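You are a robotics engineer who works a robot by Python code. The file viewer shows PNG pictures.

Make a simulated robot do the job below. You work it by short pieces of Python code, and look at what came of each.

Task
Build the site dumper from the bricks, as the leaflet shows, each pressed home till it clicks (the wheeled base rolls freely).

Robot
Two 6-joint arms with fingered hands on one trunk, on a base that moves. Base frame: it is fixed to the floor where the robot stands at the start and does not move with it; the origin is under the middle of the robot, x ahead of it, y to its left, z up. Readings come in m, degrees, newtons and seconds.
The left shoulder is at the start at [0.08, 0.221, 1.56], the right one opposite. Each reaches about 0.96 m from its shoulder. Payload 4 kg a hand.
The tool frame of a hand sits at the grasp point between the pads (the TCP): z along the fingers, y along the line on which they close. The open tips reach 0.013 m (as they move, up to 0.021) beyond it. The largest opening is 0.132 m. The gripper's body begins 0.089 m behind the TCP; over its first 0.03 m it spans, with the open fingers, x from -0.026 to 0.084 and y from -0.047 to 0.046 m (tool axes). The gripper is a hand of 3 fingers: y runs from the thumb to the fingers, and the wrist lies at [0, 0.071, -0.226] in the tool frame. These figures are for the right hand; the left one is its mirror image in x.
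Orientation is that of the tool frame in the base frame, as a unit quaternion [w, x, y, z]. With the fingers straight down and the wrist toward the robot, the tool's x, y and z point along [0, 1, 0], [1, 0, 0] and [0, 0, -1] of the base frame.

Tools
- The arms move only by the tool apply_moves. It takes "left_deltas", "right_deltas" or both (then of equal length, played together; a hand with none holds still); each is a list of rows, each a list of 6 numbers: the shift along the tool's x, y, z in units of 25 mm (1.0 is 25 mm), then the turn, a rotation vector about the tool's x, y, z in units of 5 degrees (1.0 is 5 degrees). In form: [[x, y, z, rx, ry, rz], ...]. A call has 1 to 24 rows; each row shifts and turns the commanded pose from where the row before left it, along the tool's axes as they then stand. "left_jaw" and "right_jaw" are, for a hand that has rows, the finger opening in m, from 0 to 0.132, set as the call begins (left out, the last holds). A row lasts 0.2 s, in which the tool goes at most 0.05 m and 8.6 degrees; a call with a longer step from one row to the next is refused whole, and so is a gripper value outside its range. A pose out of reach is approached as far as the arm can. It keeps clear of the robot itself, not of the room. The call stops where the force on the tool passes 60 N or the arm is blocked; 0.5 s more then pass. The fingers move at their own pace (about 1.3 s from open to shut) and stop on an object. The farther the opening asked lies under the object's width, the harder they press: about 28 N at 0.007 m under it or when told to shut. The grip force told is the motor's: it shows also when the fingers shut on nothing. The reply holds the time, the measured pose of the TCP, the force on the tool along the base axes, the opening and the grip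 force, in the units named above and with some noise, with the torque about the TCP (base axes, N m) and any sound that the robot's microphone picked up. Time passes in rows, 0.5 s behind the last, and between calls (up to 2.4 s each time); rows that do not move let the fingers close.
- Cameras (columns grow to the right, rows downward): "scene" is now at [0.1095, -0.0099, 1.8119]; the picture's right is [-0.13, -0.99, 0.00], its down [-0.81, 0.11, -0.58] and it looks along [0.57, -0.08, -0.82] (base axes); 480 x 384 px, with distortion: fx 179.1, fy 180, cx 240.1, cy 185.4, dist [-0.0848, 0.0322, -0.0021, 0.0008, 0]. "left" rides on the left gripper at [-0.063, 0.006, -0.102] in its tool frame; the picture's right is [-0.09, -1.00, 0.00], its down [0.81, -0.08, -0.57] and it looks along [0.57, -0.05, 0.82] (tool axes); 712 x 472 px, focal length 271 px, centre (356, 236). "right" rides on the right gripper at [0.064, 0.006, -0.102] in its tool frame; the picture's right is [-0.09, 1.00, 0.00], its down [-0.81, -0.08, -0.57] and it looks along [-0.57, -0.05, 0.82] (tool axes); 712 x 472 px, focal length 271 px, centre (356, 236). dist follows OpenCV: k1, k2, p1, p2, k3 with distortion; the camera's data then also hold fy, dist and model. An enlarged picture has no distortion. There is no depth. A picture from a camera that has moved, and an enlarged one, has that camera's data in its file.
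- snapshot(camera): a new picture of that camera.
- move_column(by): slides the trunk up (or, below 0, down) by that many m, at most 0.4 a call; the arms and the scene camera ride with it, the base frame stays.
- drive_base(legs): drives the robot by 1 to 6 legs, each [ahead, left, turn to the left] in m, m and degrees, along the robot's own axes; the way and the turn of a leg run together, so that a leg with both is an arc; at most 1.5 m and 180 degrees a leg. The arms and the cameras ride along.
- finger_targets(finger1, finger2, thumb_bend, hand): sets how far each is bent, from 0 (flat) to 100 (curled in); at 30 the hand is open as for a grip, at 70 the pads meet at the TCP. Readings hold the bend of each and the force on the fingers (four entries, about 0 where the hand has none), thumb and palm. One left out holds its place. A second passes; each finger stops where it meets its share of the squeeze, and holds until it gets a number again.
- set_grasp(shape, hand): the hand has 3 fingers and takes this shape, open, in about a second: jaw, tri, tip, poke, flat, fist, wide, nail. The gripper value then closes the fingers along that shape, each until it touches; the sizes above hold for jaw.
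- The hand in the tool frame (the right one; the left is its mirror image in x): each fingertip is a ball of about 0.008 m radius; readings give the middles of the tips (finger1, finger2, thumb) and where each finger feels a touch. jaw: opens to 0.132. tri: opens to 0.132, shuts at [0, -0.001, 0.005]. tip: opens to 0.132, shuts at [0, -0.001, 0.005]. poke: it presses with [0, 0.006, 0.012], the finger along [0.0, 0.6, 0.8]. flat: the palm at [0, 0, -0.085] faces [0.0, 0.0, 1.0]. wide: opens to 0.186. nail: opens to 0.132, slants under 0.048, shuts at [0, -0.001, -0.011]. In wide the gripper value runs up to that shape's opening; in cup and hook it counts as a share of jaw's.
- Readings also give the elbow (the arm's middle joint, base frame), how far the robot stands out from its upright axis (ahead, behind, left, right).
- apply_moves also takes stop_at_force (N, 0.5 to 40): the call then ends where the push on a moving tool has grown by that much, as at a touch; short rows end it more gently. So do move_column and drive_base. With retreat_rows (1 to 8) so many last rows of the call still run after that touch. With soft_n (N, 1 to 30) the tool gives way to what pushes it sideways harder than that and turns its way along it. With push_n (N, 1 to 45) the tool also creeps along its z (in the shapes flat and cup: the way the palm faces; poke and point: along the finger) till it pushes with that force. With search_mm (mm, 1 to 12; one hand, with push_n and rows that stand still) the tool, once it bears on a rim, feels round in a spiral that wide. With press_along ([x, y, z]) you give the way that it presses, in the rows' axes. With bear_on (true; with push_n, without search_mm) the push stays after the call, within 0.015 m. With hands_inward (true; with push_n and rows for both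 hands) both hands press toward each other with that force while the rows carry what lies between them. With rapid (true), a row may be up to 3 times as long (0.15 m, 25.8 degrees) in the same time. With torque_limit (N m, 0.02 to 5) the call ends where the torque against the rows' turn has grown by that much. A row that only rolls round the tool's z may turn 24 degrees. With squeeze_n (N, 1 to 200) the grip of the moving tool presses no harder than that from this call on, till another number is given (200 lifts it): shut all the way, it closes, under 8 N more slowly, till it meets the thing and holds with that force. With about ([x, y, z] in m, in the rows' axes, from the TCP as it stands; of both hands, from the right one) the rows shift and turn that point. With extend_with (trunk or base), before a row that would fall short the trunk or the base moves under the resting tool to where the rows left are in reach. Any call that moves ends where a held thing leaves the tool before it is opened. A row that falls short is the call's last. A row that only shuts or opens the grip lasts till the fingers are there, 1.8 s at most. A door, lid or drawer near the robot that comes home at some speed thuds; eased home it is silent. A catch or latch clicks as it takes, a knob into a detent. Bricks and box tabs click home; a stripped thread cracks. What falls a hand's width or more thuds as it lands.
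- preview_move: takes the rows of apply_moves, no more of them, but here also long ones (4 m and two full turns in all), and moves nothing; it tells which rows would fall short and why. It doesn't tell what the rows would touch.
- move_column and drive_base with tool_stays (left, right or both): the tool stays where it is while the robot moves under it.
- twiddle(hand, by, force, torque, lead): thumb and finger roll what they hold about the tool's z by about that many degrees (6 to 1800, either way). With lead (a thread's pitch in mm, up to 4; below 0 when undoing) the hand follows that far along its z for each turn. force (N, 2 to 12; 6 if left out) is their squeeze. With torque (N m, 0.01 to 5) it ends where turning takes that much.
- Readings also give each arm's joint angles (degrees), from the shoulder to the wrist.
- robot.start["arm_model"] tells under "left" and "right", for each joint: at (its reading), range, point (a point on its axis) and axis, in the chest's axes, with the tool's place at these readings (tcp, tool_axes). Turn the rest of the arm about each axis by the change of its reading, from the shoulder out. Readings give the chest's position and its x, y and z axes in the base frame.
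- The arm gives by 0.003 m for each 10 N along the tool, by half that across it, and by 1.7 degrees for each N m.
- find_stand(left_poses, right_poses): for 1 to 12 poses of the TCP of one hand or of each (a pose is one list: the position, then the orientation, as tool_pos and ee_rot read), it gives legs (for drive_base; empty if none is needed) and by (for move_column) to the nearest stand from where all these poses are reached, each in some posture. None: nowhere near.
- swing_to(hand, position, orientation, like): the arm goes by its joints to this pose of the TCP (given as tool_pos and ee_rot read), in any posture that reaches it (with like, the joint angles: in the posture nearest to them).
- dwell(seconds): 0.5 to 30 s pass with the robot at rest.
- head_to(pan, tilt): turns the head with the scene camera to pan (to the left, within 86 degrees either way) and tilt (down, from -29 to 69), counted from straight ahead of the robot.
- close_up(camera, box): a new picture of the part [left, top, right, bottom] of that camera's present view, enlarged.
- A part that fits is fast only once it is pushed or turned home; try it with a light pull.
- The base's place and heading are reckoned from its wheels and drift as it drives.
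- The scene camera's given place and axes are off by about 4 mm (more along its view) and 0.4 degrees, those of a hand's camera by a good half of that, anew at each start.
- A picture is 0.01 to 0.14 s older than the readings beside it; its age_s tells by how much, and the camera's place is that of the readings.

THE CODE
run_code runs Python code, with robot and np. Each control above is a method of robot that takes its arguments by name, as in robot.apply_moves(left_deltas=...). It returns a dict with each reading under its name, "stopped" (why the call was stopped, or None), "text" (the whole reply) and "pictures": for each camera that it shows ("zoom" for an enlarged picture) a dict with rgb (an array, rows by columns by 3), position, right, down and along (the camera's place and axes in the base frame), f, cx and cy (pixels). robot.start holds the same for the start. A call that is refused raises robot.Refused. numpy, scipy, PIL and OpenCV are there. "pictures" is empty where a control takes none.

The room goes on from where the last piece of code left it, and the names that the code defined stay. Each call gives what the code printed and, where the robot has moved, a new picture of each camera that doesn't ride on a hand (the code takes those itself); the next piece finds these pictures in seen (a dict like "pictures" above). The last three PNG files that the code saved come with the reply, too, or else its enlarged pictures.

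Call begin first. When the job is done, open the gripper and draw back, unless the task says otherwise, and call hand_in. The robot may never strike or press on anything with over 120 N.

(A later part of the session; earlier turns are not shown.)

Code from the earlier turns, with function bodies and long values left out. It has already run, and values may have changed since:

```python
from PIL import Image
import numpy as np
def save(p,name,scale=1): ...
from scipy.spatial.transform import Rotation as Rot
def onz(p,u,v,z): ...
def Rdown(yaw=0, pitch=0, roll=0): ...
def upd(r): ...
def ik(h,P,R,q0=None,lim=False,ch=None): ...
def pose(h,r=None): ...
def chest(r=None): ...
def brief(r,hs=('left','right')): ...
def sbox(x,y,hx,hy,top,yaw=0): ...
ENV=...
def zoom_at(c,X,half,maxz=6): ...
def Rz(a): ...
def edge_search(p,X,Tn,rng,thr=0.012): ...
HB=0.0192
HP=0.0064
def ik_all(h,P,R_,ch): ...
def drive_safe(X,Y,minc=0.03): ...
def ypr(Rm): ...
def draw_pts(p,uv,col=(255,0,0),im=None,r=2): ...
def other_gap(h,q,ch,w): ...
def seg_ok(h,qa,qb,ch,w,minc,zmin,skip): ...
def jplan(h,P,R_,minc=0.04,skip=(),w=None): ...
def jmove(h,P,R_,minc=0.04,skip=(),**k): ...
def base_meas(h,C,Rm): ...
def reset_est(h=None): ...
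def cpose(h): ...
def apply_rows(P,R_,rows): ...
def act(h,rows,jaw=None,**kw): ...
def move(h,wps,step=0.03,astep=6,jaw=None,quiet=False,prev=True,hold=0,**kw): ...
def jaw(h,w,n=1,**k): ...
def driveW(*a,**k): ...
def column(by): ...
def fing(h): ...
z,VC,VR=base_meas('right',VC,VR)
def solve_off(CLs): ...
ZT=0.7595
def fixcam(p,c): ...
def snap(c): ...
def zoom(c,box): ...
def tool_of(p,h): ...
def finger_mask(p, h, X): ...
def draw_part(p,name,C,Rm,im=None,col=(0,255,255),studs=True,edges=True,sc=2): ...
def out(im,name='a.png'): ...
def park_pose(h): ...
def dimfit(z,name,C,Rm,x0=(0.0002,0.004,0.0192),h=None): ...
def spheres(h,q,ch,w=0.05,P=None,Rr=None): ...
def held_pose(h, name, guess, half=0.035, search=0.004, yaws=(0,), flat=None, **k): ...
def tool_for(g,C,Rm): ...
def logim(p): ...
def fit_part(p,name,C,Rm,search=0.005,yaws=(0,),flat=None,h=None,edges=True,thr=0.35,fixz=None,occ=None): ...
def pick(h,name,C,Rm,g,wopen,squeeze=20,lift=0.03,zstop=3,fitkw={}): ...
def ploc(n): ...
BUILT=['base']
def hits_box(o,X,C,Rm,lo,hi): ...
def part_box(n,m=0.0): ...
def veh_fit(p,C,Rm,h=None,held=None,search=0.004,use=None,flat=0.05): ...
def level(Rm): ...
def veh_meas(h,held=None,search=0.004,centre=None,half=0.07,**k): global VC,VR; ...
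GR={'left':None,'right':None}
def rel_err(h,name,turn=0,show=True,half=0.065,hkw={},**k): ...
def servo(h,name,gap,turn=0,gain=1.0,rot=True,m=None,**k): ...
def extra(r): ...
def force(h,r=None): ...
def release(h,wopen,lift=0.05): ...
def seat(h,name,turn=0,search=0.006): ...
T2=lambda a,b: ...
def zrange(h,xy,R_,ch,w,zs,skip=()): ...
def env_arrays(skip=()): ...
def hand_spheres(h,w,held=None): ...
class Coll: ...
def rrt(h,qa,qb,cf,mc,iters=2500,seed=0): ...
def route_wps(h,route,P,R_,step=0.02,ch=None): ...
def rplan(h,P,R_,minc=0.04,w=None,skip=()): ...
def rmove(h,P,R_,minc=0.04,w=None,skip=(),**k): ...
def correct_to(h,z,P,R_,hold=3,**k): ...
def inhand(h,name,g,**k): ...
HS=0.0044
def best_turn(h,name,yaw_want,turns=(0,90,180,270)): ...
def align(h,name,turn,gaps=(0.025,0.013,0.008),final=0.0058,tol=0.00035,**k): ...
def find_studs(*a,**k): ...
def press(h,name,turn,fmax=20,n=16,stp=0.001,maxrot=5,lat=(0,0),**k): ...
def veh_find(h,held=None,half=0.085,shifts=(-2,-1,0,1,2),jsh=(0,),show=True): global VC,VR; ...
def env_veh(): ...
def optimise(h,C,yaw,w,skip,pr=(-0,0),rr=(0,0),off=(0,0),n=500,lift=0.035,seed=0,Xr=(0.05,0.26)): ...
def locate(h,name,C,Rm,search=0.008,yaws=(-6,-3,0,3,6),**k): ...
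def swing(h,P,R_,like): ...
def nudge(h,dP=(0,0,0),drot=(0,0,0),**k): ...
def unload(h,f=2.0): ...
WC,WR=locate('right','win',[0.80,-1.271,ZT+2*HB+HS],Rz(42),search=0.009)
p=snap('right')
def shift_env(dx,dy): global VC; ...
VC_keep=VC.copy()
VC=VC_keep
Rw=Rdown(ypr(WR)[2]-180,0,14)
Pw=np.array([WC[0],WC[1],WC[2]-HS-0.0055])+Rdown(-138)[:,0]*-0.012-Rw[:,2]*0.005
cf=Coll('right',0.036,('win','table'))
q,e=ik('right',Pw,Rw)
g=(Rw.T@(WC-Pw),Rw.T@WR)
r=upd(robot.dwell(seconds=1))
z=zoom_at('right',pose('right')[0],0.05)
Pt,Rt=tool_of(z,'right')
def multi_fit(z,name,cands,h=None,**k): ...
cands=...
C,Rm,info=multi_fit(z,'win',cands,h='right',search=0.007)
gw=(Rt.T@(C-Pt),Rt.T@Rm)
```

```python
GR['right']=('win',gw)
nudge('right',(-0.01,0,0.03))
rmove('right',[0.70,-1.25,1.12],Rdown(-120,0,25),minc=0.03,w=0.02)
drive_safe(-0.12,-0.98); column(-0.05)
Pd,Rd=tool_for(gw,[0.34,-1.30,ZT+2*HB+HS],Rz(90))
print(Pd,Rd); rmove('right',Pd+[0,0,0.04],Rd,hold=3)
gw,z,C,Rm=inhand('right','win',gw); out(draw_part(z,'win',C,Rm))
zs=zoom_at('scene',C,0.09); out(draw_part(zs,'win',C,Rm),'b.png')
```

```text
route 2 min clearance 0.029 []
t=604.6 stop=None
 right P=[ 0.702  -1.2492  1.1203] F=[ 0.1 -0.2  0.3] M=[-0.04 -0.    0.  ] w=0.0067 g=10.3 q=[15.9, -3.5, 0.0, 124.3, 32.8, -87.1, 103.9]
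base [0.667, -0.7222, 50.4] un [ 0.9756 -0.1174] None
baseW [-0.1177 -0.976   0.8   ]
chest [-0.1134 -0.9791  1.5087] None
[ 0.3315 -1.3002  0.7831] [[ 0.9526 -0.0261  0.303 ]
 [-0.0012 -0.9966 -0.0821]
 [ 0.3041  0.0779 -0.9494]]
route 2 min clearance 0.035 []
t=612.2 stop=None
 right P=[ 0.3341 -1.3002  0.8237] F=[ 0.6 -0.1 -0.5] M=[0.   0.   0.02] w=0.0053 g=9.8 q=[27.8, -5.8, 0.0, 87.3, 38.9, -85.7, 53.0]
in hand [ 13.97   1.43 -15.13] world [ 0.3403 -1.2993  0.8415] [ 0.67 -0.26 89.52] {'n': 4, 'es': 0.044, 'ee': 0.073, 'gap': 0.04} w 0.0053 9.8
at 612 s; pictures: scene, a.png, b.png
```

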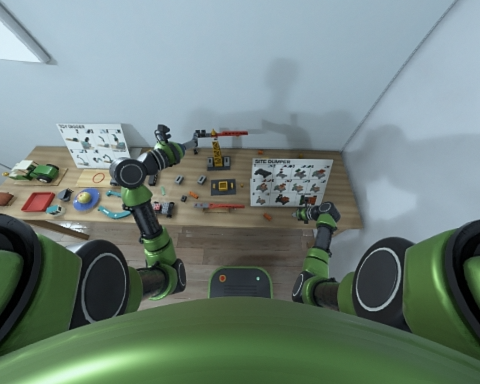

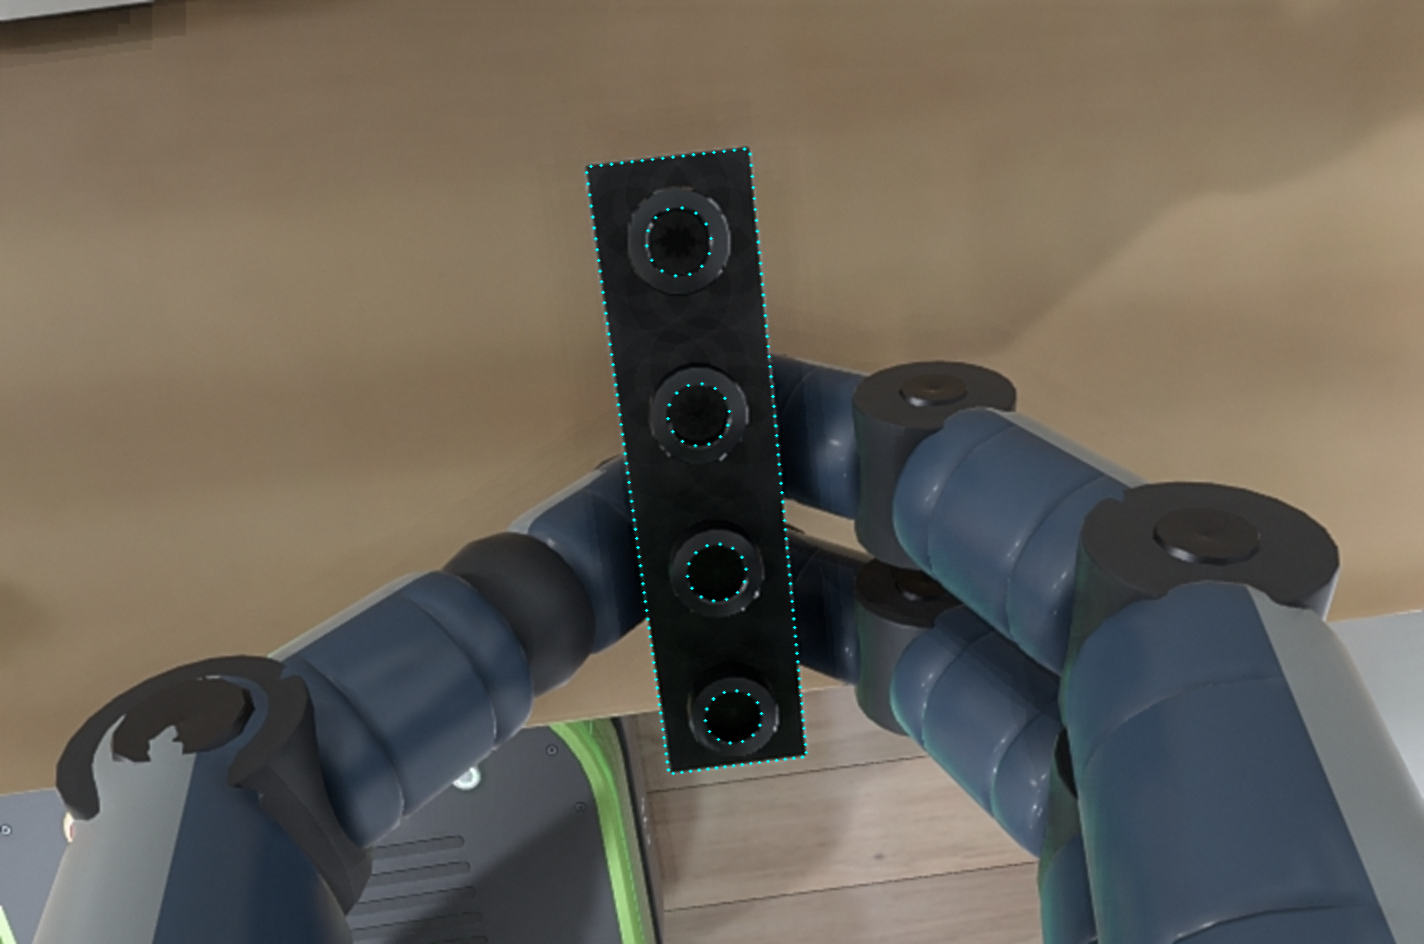

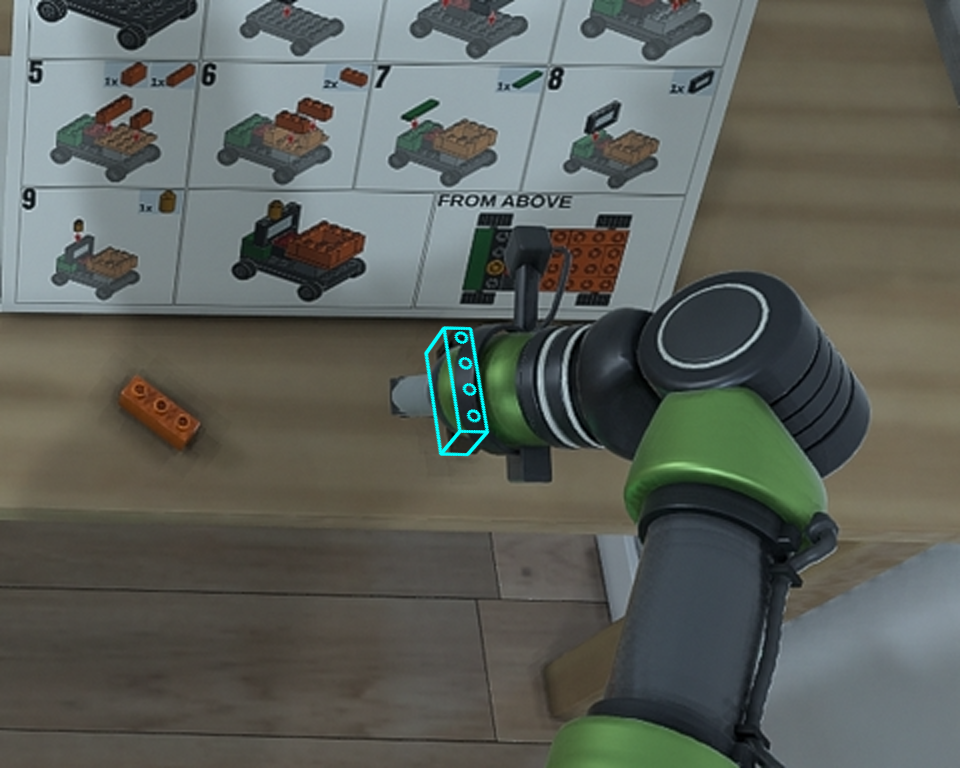

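```python
nudge('right',(0.005,0,-0.03),step=0.008,stop_at_force=3)
r=nudge('right',(0,0,-0.014),step=0.001,stop_at_force=2); brief(r,('right',))
g2,z,C,Rm=inhand('right','win',gw)
for w in (0.012,0.02,0.04): r=jaw('right',w,n=2)
z=zoom_at('right',C,0.05); a=Image.fromarray(z['rgb']); GR['right']=None
nudge('right',(0,0,0.06),step=0.01,hold=3)
WC,WR=locate('right','win',[C[0],C[1],ZT+2*HB+HS],level(Rm)); ENV['win']=sbox(WC[0],WC[1],0.008,0.032,0.803,ypr(WR)[2])
```

```text
t=616.9 stop=stopped in row 13 (right hand): the force on the tool changed by as much as was asked; the commanded pose now lies on the row's line, as far along as the tool got
 right P=[ 0.3372 -1.3005  0.7836] F=[-0.9 -0.5  0.7] M=[-0.01  0.02 -0.01] w=0.0040 g=11.9 q=[27.5, -3.3, 0.0, 77.9, 39.4, -80.1, 48.9]
  >> stopped in row 13 (right hand): the force on the tool changed by as much as was asked; the commanded pose now lies on the row's line, as far along as the tool got
in hand [ 14.32   1.37 -15.27] world [ 0.3449 -1.2982  0.8017] [ 0.68  0.73 89.45] {'n': 3, 'es': 0.019, 'ee': 0.041, 'gap': 0.14} w 0.004 11.9
win [ 0.3446 -1.2982  0.8004] [ 0.33  0.7  90.07] {'n': 3, 'es': 0.016, 'ee': 0.035, 'gap': 0.16}
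at 622 s; pictures: scene, a.png
```

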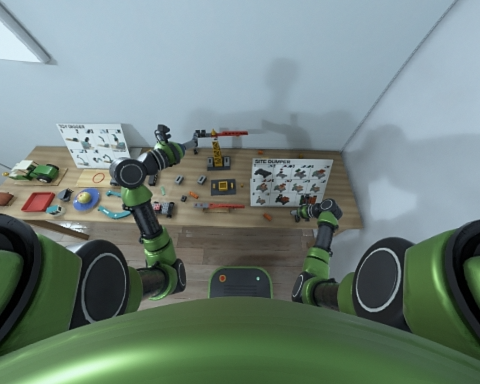

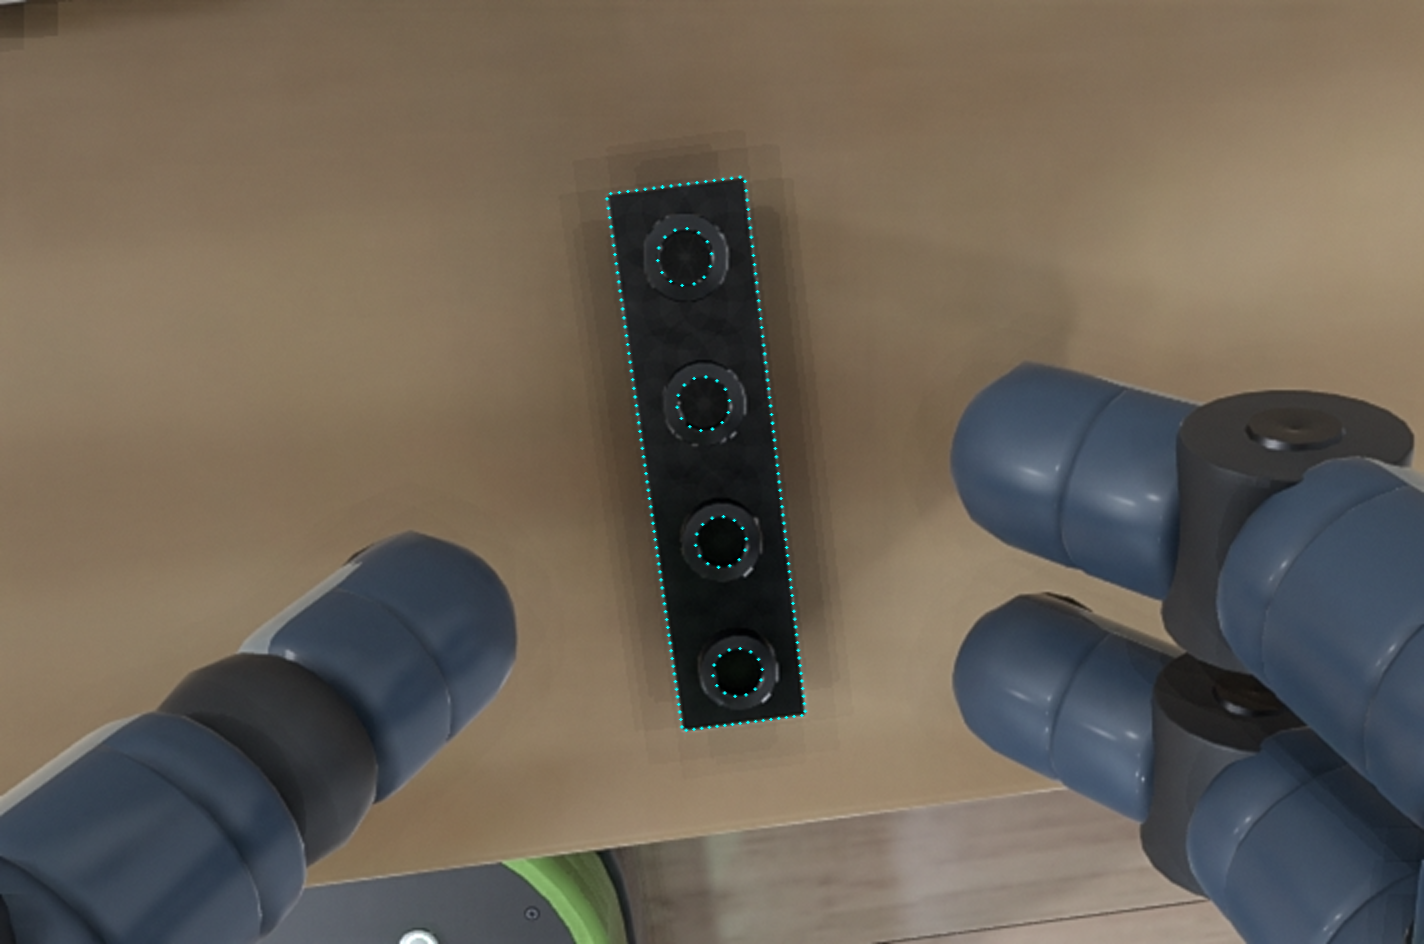

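```python
rmove('right',*park_pose('right'))
b=optimise('right',[0.7222,-1.2212,ZT+0.0135],-2,0.078,('green','table'),(0,4),(-3,3),n=700,lift=0.04,Xr=(0.1,0.25))
X,Y,Z_,pt,rl_,_=b[1]
column(Z_-chest()[0][2]); drive_safe(0.0,Y); drive_safe(X,Y); print(chest()[0])
Rg=Rdown(-2,pt,rl_); Pg=np.array([0.7222,-1.2212,ZT+0.0135])-Rg[:,2]*0.005
print(ik_all('right',Pg,Rg,chest()),ik_all('right',Pg+[0,0,0.045],Rg,chest()))
```

```text
route 2 min clearance 0.027 []
t=629.6 stop=None
 right P=[ 0.4397 -1.1808  1.3043] F=[ 1.  -0.3 -0.8] M=[0.02 0.01 0.01] w=0.0406 g=0.1 q=[14.2, -0.6, 0.0, 143.4, 55.3, -85.5, 69.3]
right -2 score 0.021 [ 0.25   -1.1335  1.5327  2.4594  3.      0.    ] [-15.  26.   0.  34.  12. -95.  13.] (8, (0.023, 'lat0', 'cam'), (0.023, 'wall', 'wrist'))
chest [-0.1148 -0.9799  1.53  ] None
base [0.864, -0.7361, 50.2] un [ 1.1345 -0.0003] None
baseW [-0.0006 -1.1351  0.6   ]
base [1.0251, -0.546, 50.5] un [1.1339 0.2488] None
baseW [ 0.2486 -1.1345  0.9   ]
[ 0.2494 -1.1356  1.5306]
[-13.8319  24.387    0.      36.3552  12.5561 -96.563   13.146 ] [ -13.828    18.3117    0.       54.5353   13.1539 -108.3729   15.8965]
at 636 s; pictures: scene
```

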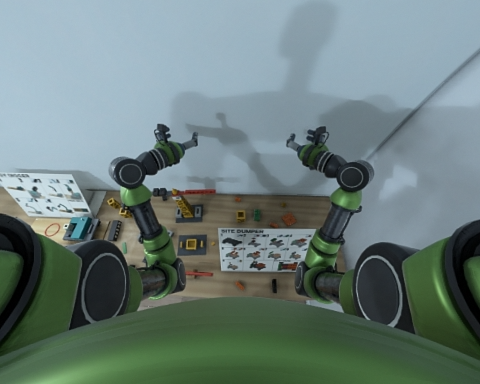

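```python
wps=rplan('right',Pg+[0,0,0.045],Rg,minc=0.03,w=0.05)
move('right',wps,jaw=0.05,stop_at_force=5,hold=3)
GC,GRm=locate('right','green',[0.7222,-1.2212,ZT+HB+HS],Rz(-92))
zs=zoom_at('scene',np.array([0.72,-1.2,0.9]),0.2); save(zs,'b.png',2)
```

```text
route 3 min clearance 0.019 [[0.791, -1.246, 1.097]]
t=659.7 stop=None
 right P=[ 0.7241 -1.2205  0.8228] F=[0.1 0.2 0.3] M=[0.02 0.01 0.  ] w=0.0500 g=0.0 q=[-13.9, 17.6, 0.0, 56.1, 13.4, -109.2, 16.2]
green [ 0.7246 -1.2239  0.7814] [  0.11  -0.64 -93.21] {'n': 8, 'es': 0.016, 'ee': 0.07, 'gap': 0.05}
at 660 s; pictures: scene, a.png, b.png
```

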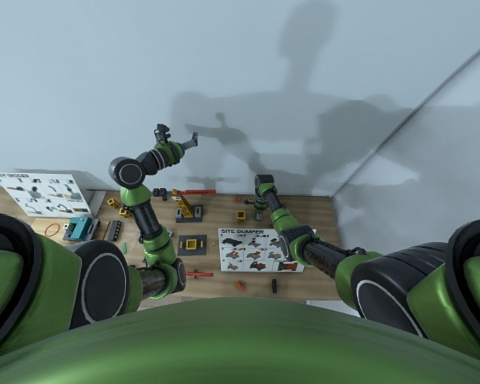

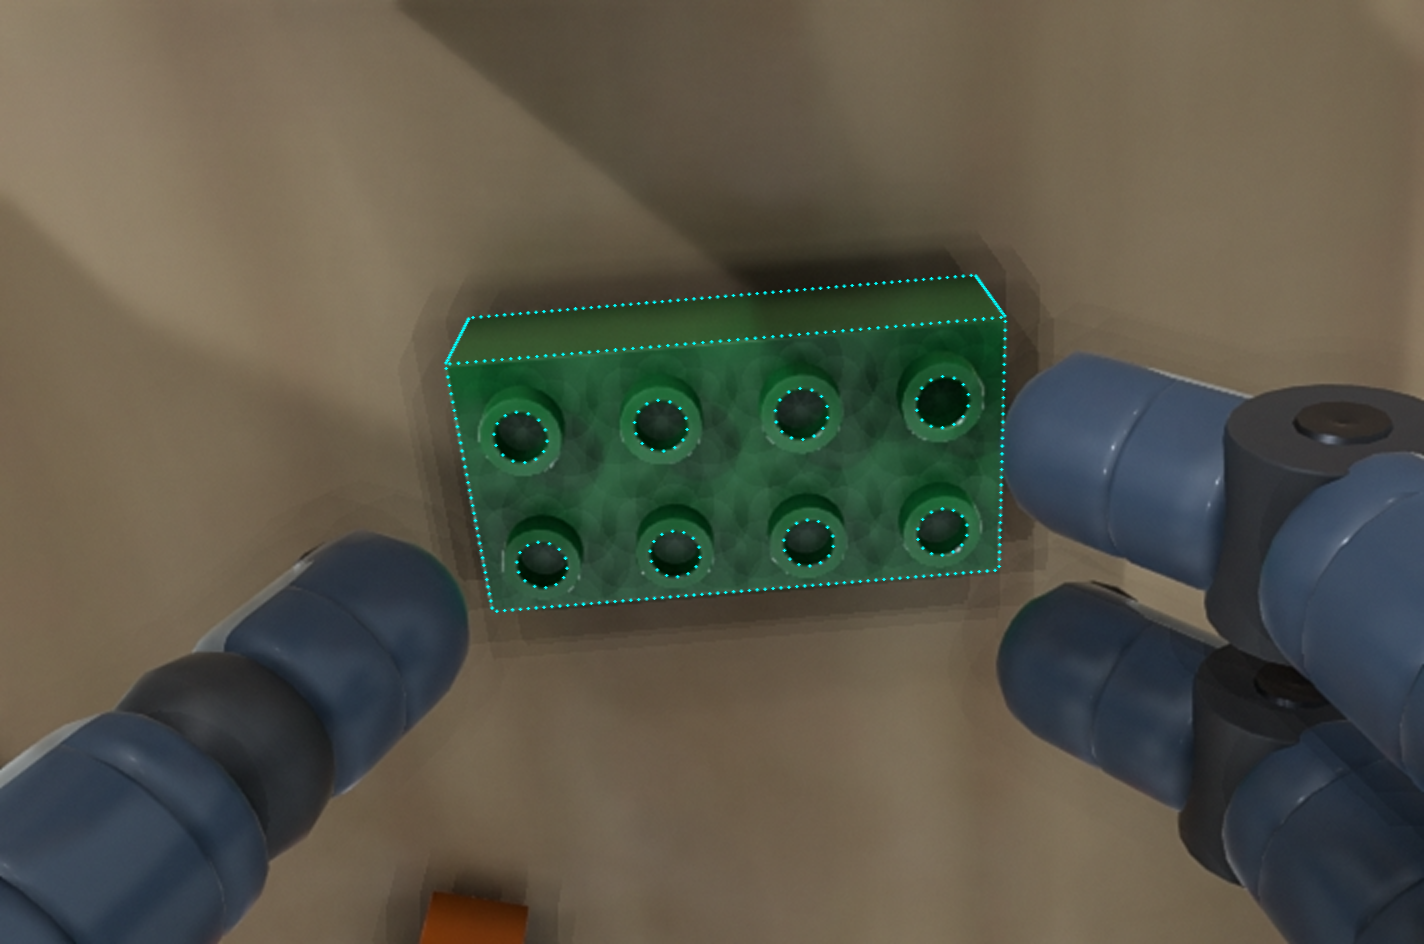

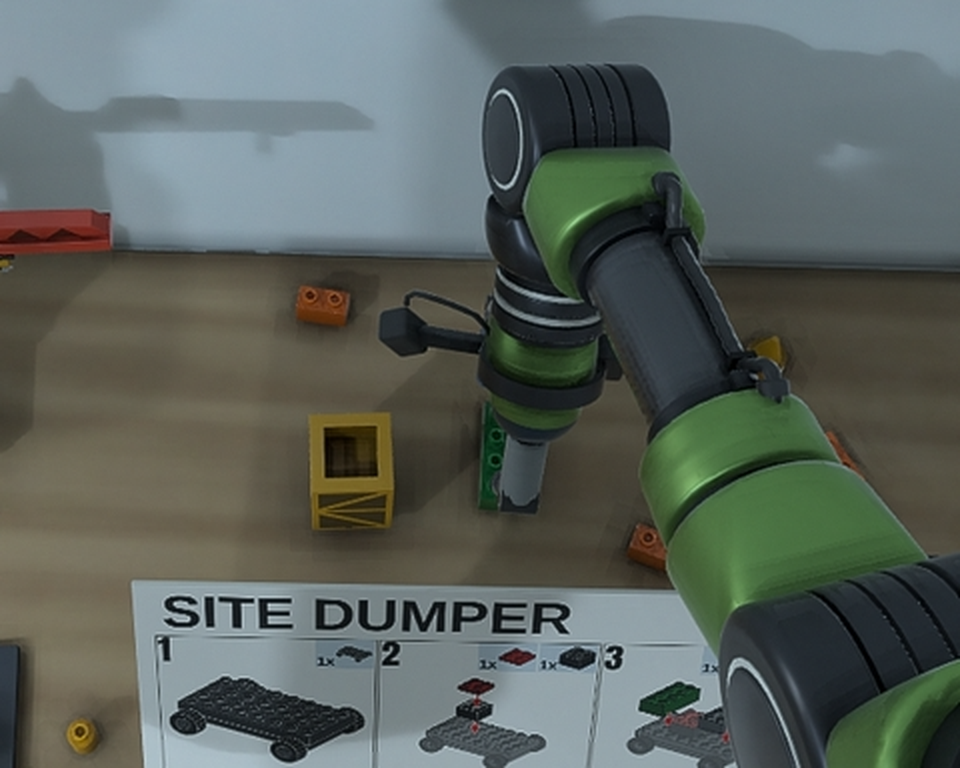

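```python
Rg=Rdown(ypr(GRm)[2]+90,pt,2); Pg=np.array([GC[0],GC[1],GC[2]-0.0098])-Rg[:,2]*0.005
g=(Rg.T@(GC-Pg),Rg.T@GRm); print(g[0]*1000)
jaw('right',0.08,n=2)
gg=pick('right','green',GC,GRm,g,0.08,squeeze=26,lift=0.03); GR['right']=('green',gg); ENV.pop('green')
```

```text
[ 0.342   0.4203 -4.785 ]
pick corr [  1.4473  -1.4974 -27.4699] [ 0.2114 -0.1712 -0.1316] {'n': 8, 'es': 0.023, 'ee': 0.071, 'gap': 0.05}
t=665.1 stop=None
 right P=[ 0.7257 -1.2239  0.7768] F=[ 0.3 -0.4 -0.3] M=[0.   0.   0.01] w=0.0789 g=0.2 q=[-13.6, 23.0, 0.0, 39.1, 12.6, -97.2, 14.6]
t=666.7 stop=None
 right P=[ 0.7254 -1.2239  0.7766] F=[-0.3 -0.3 -0.6] M=[ 0.04 -0.    0.  ] w=0.0578 g=25.5 q=[-13.6, 23.0, 0.0, 39.1, 12.6, -97.2, 14.6]
   tips [[0.0124, 0.0376, 0.0052], [-0.0117, 0.0382, 0.0049], [-0.0007, -0.0353, 0.0031]] ff [13.3, 12.7, 0.2, 0.0, 26.0, 0.1] {'right_touch': [[0.0121, 0.0329, 0.006], [-0.0121, 0.033, 0.0045], [-0.0009, -0.0306, 0.0042]]}
in hand [ 1.6432  1.7982 -7.0386] rot dev [ 0.5657 -1.0889 -0.196 ] {'n': 8, 'es': 0.012, 'ee': 0.049, 'gap': 0.08} w 0.0578 25.9
at 668 s; pictures: scene, a.png
```

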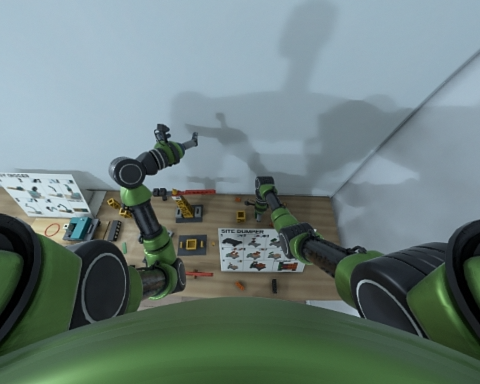

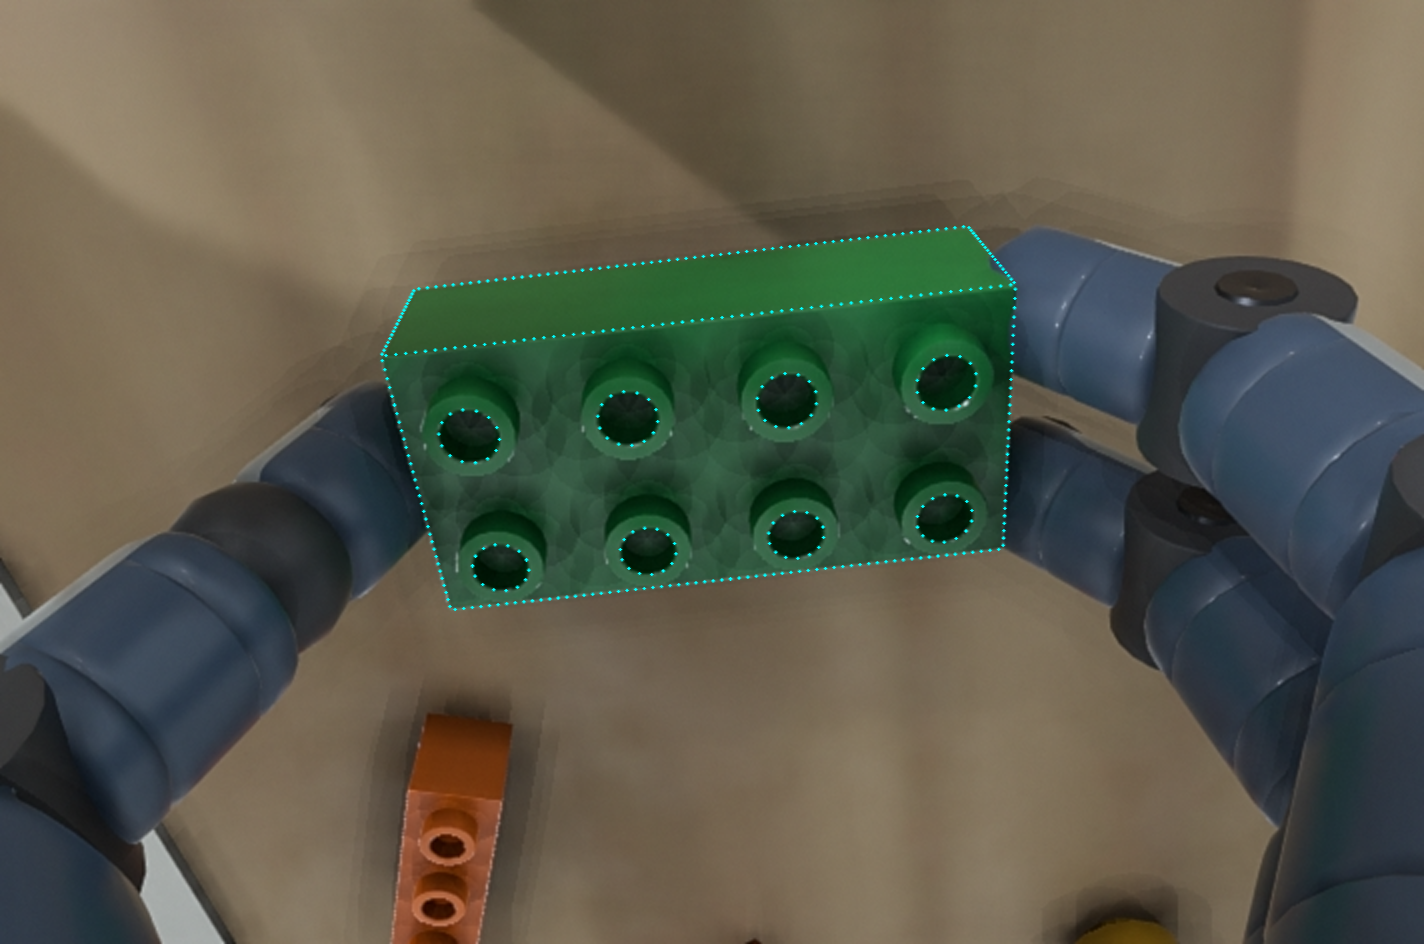

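```python
wps=rplan('right',np.array([0.70,-1.25,1.12]),Rdown(-90,0,35),minc=0.03); move('right',wps,stop_at_force=5)
drive_safe(-0.02,-1.13); drive_safe(-0.08,-0.52); column(1.47-chest()[0][2])
shift_env(-0.005,0.006); VC=VC_keep.copy(); env_veh()
turn,Pd,Rd=best_turn('right','green',180,(0,180)); print(turn,Pd)
rmove('right',Pd+[0,0.004,0.065],Rd,hold=3)
z=veh_find('right',GR['right'],shifts=(-1,0,1),jsh=(0,))
```

```text
route 2 min clearance 0.016 []
t=682.8 stop=None
 right P=[ 0.6991 -1.2505  1.1206] F=[ 0.1 -0.1  0. ] M=[-0.03  0.01  0.  ] w=0.0578 g=26.1 q=[-7.2, -16.8, 0.0, 138.1, 35.3, -82.9, 93.2]
base [0.8402, -0.7554, 50.9] un [ 1.1289 -0.0304] None
baseW [-0.0307 -1.1294  1.3   ]
base [0.3385, -0.3903, 48.9] un [ 0.5105 -0.0777] None
baseW [-0.0778 -0.5107 -0.7   ]
chest [-0.0766 -0.5102  1.4706] None
180 [ 0.3721 -0.458   0.8095]
route 2 min clearance 0.025 []
t=706.2 stop=None
 right P=[ 0.3716 -0.4516  0.8725] F=[-0.2 -0.2 -0.1] M=[ 0.01 -0.02  0.  ] w=0.0577 g=26.0 q=[-44.1, 6.8, 0.0, 89.6, -28.2, -71.4, -134.4]
hypotheses [(0, 0, 14), (1, 0, 11), (-1, 0, 10)]
vehicle [ 0.3725 -0.5051  0.7941] [  0.27   0.31 -89.93] {'n': 14, 'e': 0.076}
at 706 s; pictures: scene, a.png
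```

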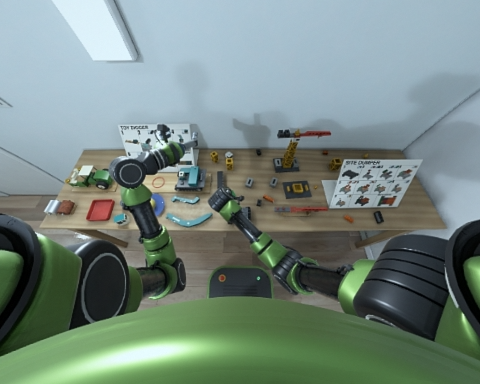

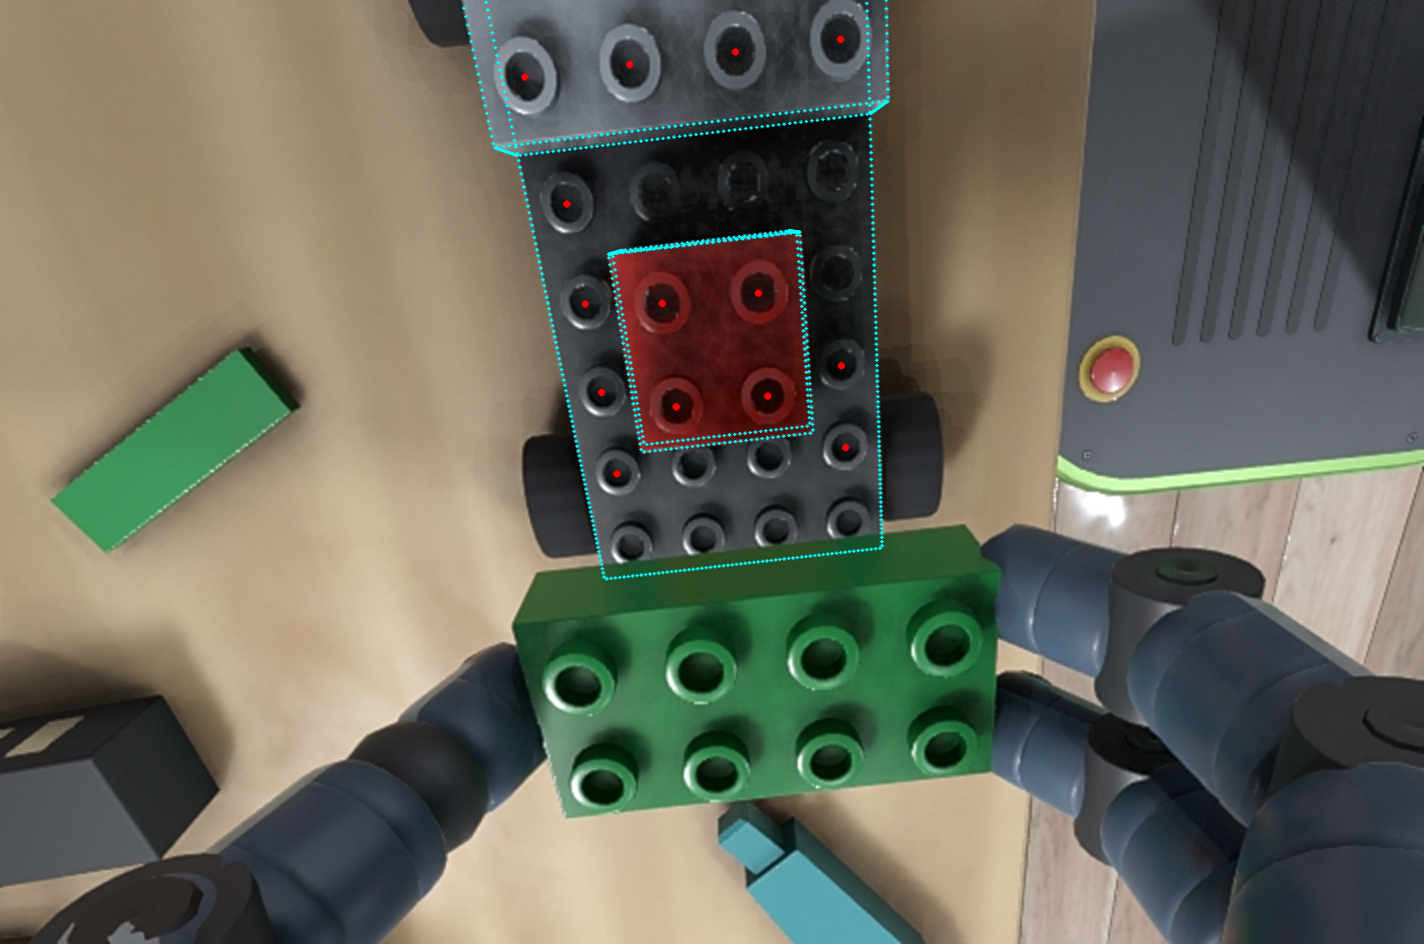

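```python
def servo(h,name,gap,turn=0,gain=1.0,rot=True,m=None,bias=(0,0),**k):
    e,er,bot,Pt=m or rel_err(h,name,turn,show=False,**k)
    d=-(e-np.array([bias[0],bias[1],gap])); d[:2]*=gain; d=VR@d; dr=-VR@er if rot else np.zeros(3)
    d=d+(Rot.from_rotvec(np.radians(dr)).as_matrix()-np.eye(3))@(Pt-bot)
    r=nudge(h,d,dr,step=0.005,hold=4,stop_at_force=4)
    if r['stopped']: brief(r,(h,)); raise RuntimeError('touched')
    return r
cen=lambda x,zz=0.015: VC+VR@np.array([x,0,zz])
for gp,gn,bi in ((0.042,1,-0.003),(0.032,0.8,-0.003),(0.018,0.7,-0.0025),(0.010,0.7,-0.001)): servo('right','green',gp,turn=turn,gain=gn,bias=(bi,0),centre=cen(-0.018))
m=align('right','green',turn,gaps=(),centre=cen(-0.018))
```

```text
err i,j,gap [-6.41 -2.09 65.51] rot [-0.07 -0.75  0.02] held {'n': 8, 'es': 0.013, 'ee': 0.07, 'gap': 0.1} veh {'n': 17, 'e': 0.099}
err i,j,gap [-2.91  0.33 41.43] rot [-0.3   0.09 -0.08] held {'n': 8, 'es': 0.011, 'ee': 0.054, 'gap': 0.1} veh {'n': 15, 'e': 0.121}
err i,j,gap [-2.28  0.03 33.58] rot [ 0.25  0.03 -0.04] held {'n': 8, 'es': 0.013, 'ee': 0.065, 'gap': 0.08} veh {'n': 17, 'e': 0.149}
err i,j,gap [-1.89 -1.12 16.88] rot [ 0.45  0.33 -0.06] held {'n': 8, 'es': 0.016, 'ee': 0.075, 'gap': 0.05} veh {'n': 14, 'e': 0.127}
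err i,j,gap [-1.07  0.06  9.46] rot [-0.95  0.24 -0.24] held {'n': 8, 'es': 0.016, 'ee': 0.066, 'gap': 0.05} veh {'n': 12, 'e': 0.113}
err i,j,gap [-0.56  0.23  5.82] rot [-0.01  0.27  0.31] held {'n': 8, 'es': 0.018, 'ee': 0.068, 'gap': 0.06} veh {'n': 13, 'e': 0.136}
err i,j,gap [0.01 0.02 6.43] rot [0.01 0.27 0.31] held {'n': 8, 'es': 0.015, 'ee': 0.074, 'gap': 0.01} veh {'n': 14, 'e': 0.124}
at 715 s; pictures: scene, a.png
```

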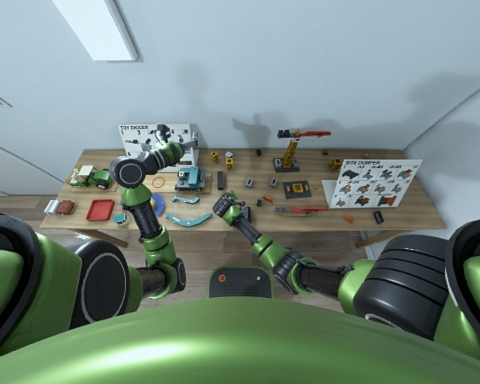

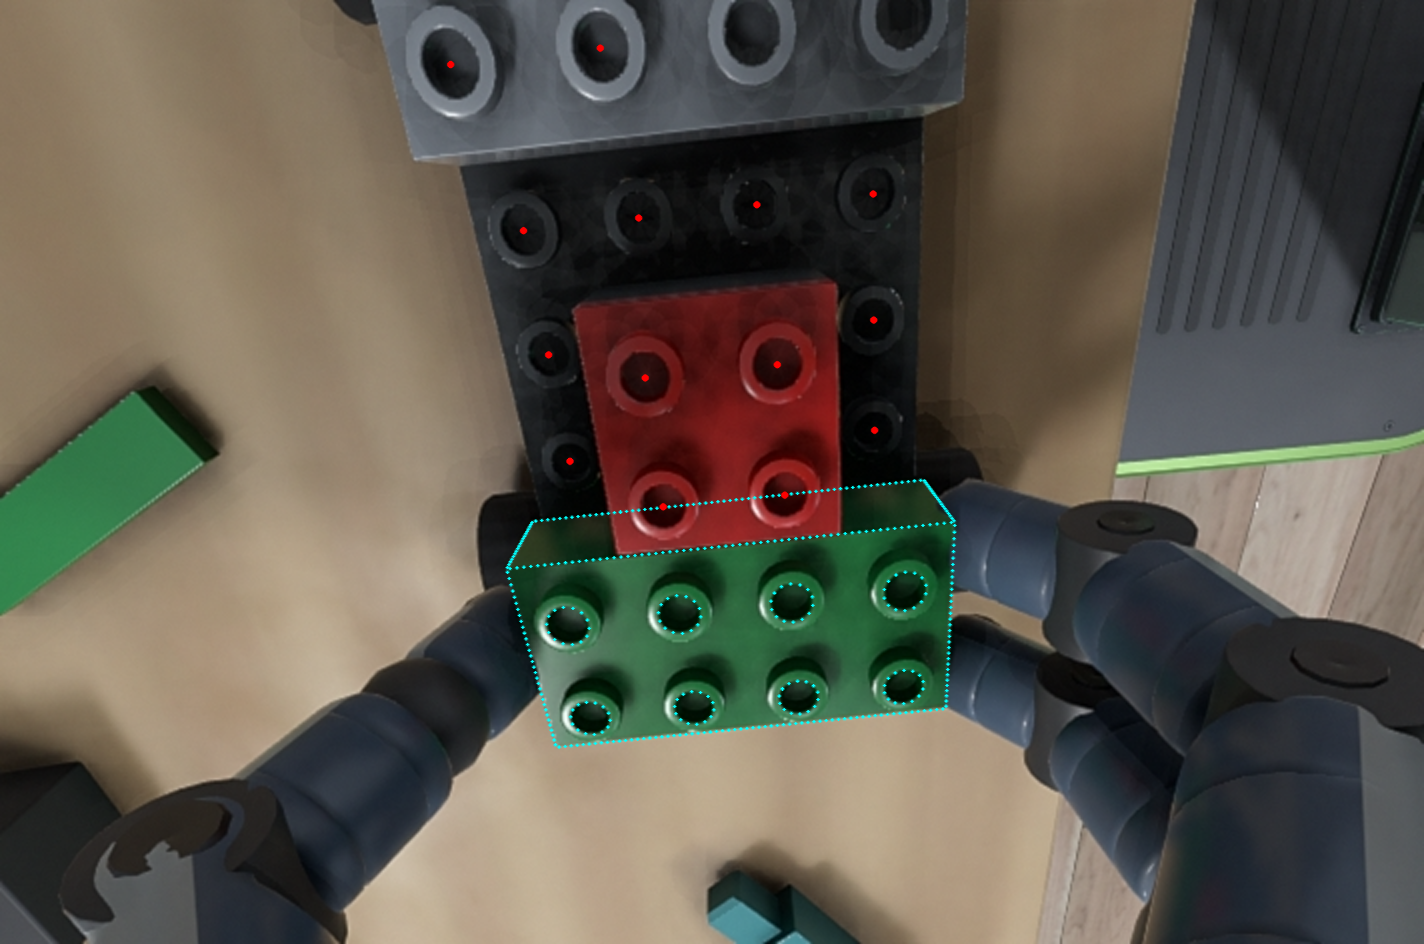

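```python
def veh_meas(h,held=None,search=0.004,centre=None,half=0.07,**k):
    global VC,VR
    z=zoom_at(h,VC if centre is None else centre,half); hd=None
    if held: Pt,Rt=tool_of(z,h); hd=(held[0],Pt+Rt@held[1][0],Rt@held[1][1])
    C,Rm,info,UV=veh_fit(z,VC,VR,h,hd,search,**k)
    if info['n']>=4 and info['e']<0.25: VC,VR=C,Rm
    else: print('POOR vehicle fit',info)
    info['tilt']=ypr(VR)[:2].tolist()
    return z,info,UV
ok=press('right','green',turn,fmax=30,n=22,stp=0.0012,centre=cen(-0.018)); fing('right'); print(ok,VC,ypr(VR))
```

```text
0 [ 0.1  0.6 -1.3]   err i,j,gap [0.05 0.78 5.77] rot [-0.09  0.27  0.32] held {'n': 8, 'es': 0.017, 'ee': 0.059, 'gap': 0.05} veh {'n': 14, 'e': 0.12, 'tilt': [-0.11, -0.36]}
1 [-0.7  0.6 -0.5]   err i,j,gap [-0.41  0.78  4.24] rot [-0.06  0.12  0.3 ] held {'n': 8, 'es': 0.015, 'ee': 0.069, 'gap': 0.05} veh {'n': 12, 'e': 0.118, 'tilt': [0.04, -0.21]}
2 [-0.2  0.6  2.1]   err i,j,gap [-0.26  0.07  3.75] rot [-0.02  0.33 -0.05] held {'n': 8, 'es': 0.011, 'ee': 0.071, 'gap': 0.03} veh {'n': 12, 'e': 0.127, 'tilt': [0.05, -0.3]}
3 [-0.6  0.4  2.9]   err i,j,gap [-0.24  0.02  3.76] rot [-0.13  0.34  0.01] held {'n': 8, 'es': 0.013, 'ee': 0.068, 'gap': 0.03} veh {'n': 12, 'e': 0.137, 'tilt': [0.11, -0.38]}
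4 [0.1 0.1 6. ]   err i,j,gap [-0.24  0.09  3.5 ] rot [ 0.06  0.28 -0.04] held {'n': 8, 'es': 0.011, 'ee': 0.067, 'gap': 0.02} veh {'n': 13, 'e': 0.132, 'tilt': [-0.03, -0.24]}
5 [-2.   0.4  9.1]   err i,j,gap [-0.2   0.04  3.36] rot [-0.07  0.18  0.03] held {'n': 8, 'es': 0.013, 'ee': 0.067, 'gap': 0.03} veh {'n': 13, 'e': 0.135, 'tilt': [0.04, -0.2]}
6 [-2.4  0.1 11.3]   err i,j,gap [-0.22  0.14  3.25] rot [ 0.11  0.27 -0.07] held {'n': 8, 'es': 0.012, 'ee': 0.067, 'gap': 0.03} veh {'n': 12, 'e': 0.097, 'tilt': [-0.24, -0.07]}
7 [-3.5  1.  12.7]   err i,j,gap [-0.25  0.1   3.24] rot [ 0.03  0.38 -0.01] held {'n': 8, 'es': 0.011, 'ee': 0.066, 'gap': 0.03} veh {'n': 13, 'e': 0.121, 'tilt': [-0.17, -0.16]}
8 [-3.3 -0.1 15.5]   err i,j,gap [-0.29  0.05  3.17] rot [-0.01  0.53 -0.04] held {'n': 8, 'es': 0.014, 'ee': 0.067, 'gap': 0.03} veh {'n': 13, 'e': 0.127, 'tilt': [-0.07, -0.23]}
9 [-4.3  0.8 17.8]   err i,j,gap [-0.27  0.07  3.02] rot [0.06 0.46 0.04] held {'n': 8, 'es': 0.011, 'ee': 0.066, 'gap': 0.03} veh {'n': 13, 'e': 0.118, 'tilt': [-0.11, -0.28]}
10 [-3.9  0.5 17.3]   err i,j,gap [-0.29  0.08  3.05] rot [0.05 0.55 0.  ] held {'n': 8, 'es': 0.015, 'ee': 0.066, 'gap': 0.04} veh {'n': 13, 'e': 0.117, 'tilt': [-0.07, -0.32]}
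11 [-1.5  0.3 14.2] heard: click  err i,j,gap [-0.26  0.07  0.45] rot [0.37 0.38 0.04] held {'n': 8, 'es': 0.014, 'ee': 0.07, 'gap': 0.04} veh {'n': 13, 'e': 0.121, 'tilt': [0.05, -0.27]}
   tips [[0.0122, 0.0387, 0.0048], [-0.012, 0.0381, 0.0056], [-0.0001, -0.0359, 0.0027]] ff [15.1, 14.7, 0.1, 0.1, 28.3, 0.0] {'right_touch': [[0.0126, 0.0338, 0.005], [-0.0124, 0.0339, 0.0042], [0.0004, -0.03, 0.0034]]}
True [ 0.3707 -0.503   0.7951] [  0.05  -0.27 -89.62]
at 724 s; pictures: scene, a.png
```

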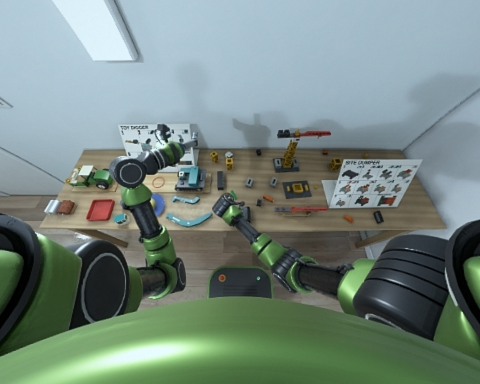

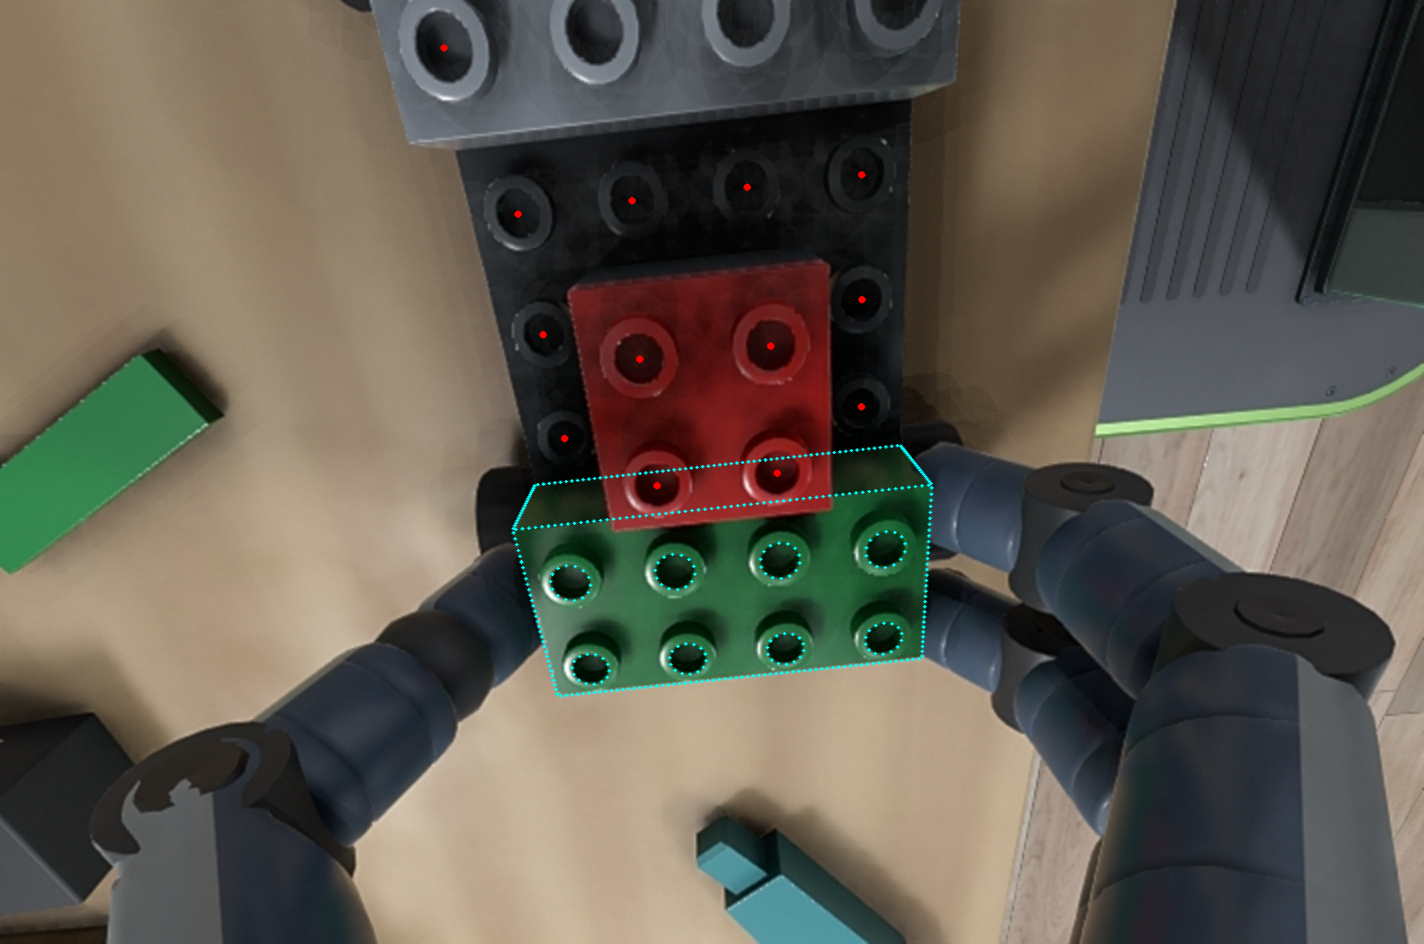

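```python
ok=press('right','green',turn,fmax=20,n=4,stp=0.0012,centre=cen(-0.018))
BUILT.append('green'); release('right',0.08,0.06); z=veh_find('right',shifts=(-1,0,1))
b=optimise('right',[0.7017-0.005,-1.4096+0.006,ZT+0.011],-60,0.078,('plate','table'),(0,2),(0,0.1),n=700,Xr=(0.1,0.25))
```

```text
0 [-1.4 -0.4 16.6]   err i,j,gap [-0.2   0.26  0.24] rot [ 0.6   0.22 -0.1 ] held {'n': 8, 'es': 0.012, 'ee': 0.068, 'gap': 0.03} veh {'n': 12, 'e': 0.099, 'tilt': [-0.08, -0.09]}
1 [ 1.  -0.6 18.6]   err i,j,gap [-0.18  0.19  0.21] rot [ 0.53  0.21 -0.03] held {'n': 8, 'es': 0.015, 'ee': 0.077, 'gap': 0.02} veh {'n': 12, 'e': 0.103, 'tilt': [-0.08, -0.1]}
2 [ 0.7 -0.4 20.7]   err i,j,gap [-0.23  0.22  0.21] rot [ 0.52  0.27 -0.05] held {'n': 8, 'es': 0.015, 'ee': 0.072, 'gap': 0.03} veh {'n': 12, 'e': 0.095, 'tilt': [-0.11, -0.06]}
released [ 0.2  0.3 -0.3] 
t=733.1 stop=None
 right P=[ 0.3729 -0.458   0.8666] F=[ 0.1  0.2 -0.3] M=[-0.04  0.02  0.01] w=0.0788 g=0.1 q=[-43.3, 6.0, 0.0, 89.3, -28.1, -69.4, -134.7]
hypotheses [(0, 0, 19), (-1, 0, 12), (1, 0, 10)]
vehicle [ 0.3717 -0.5053  0.7956] [  0.23  -0.04 -89.42] {'n': 19, 'e': 0.066}
right -60 score 0.014 [ 0.2148 -1.2022  1.5526  0.      0.0458  0.    ] [  5.  23.   0.  33.  32. -83.  43.] (15, (0.014, 'o13b', 'finger'), (0.03, 'o13b', 'tip'))
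at 733 s; pictures: scene, a.png
```

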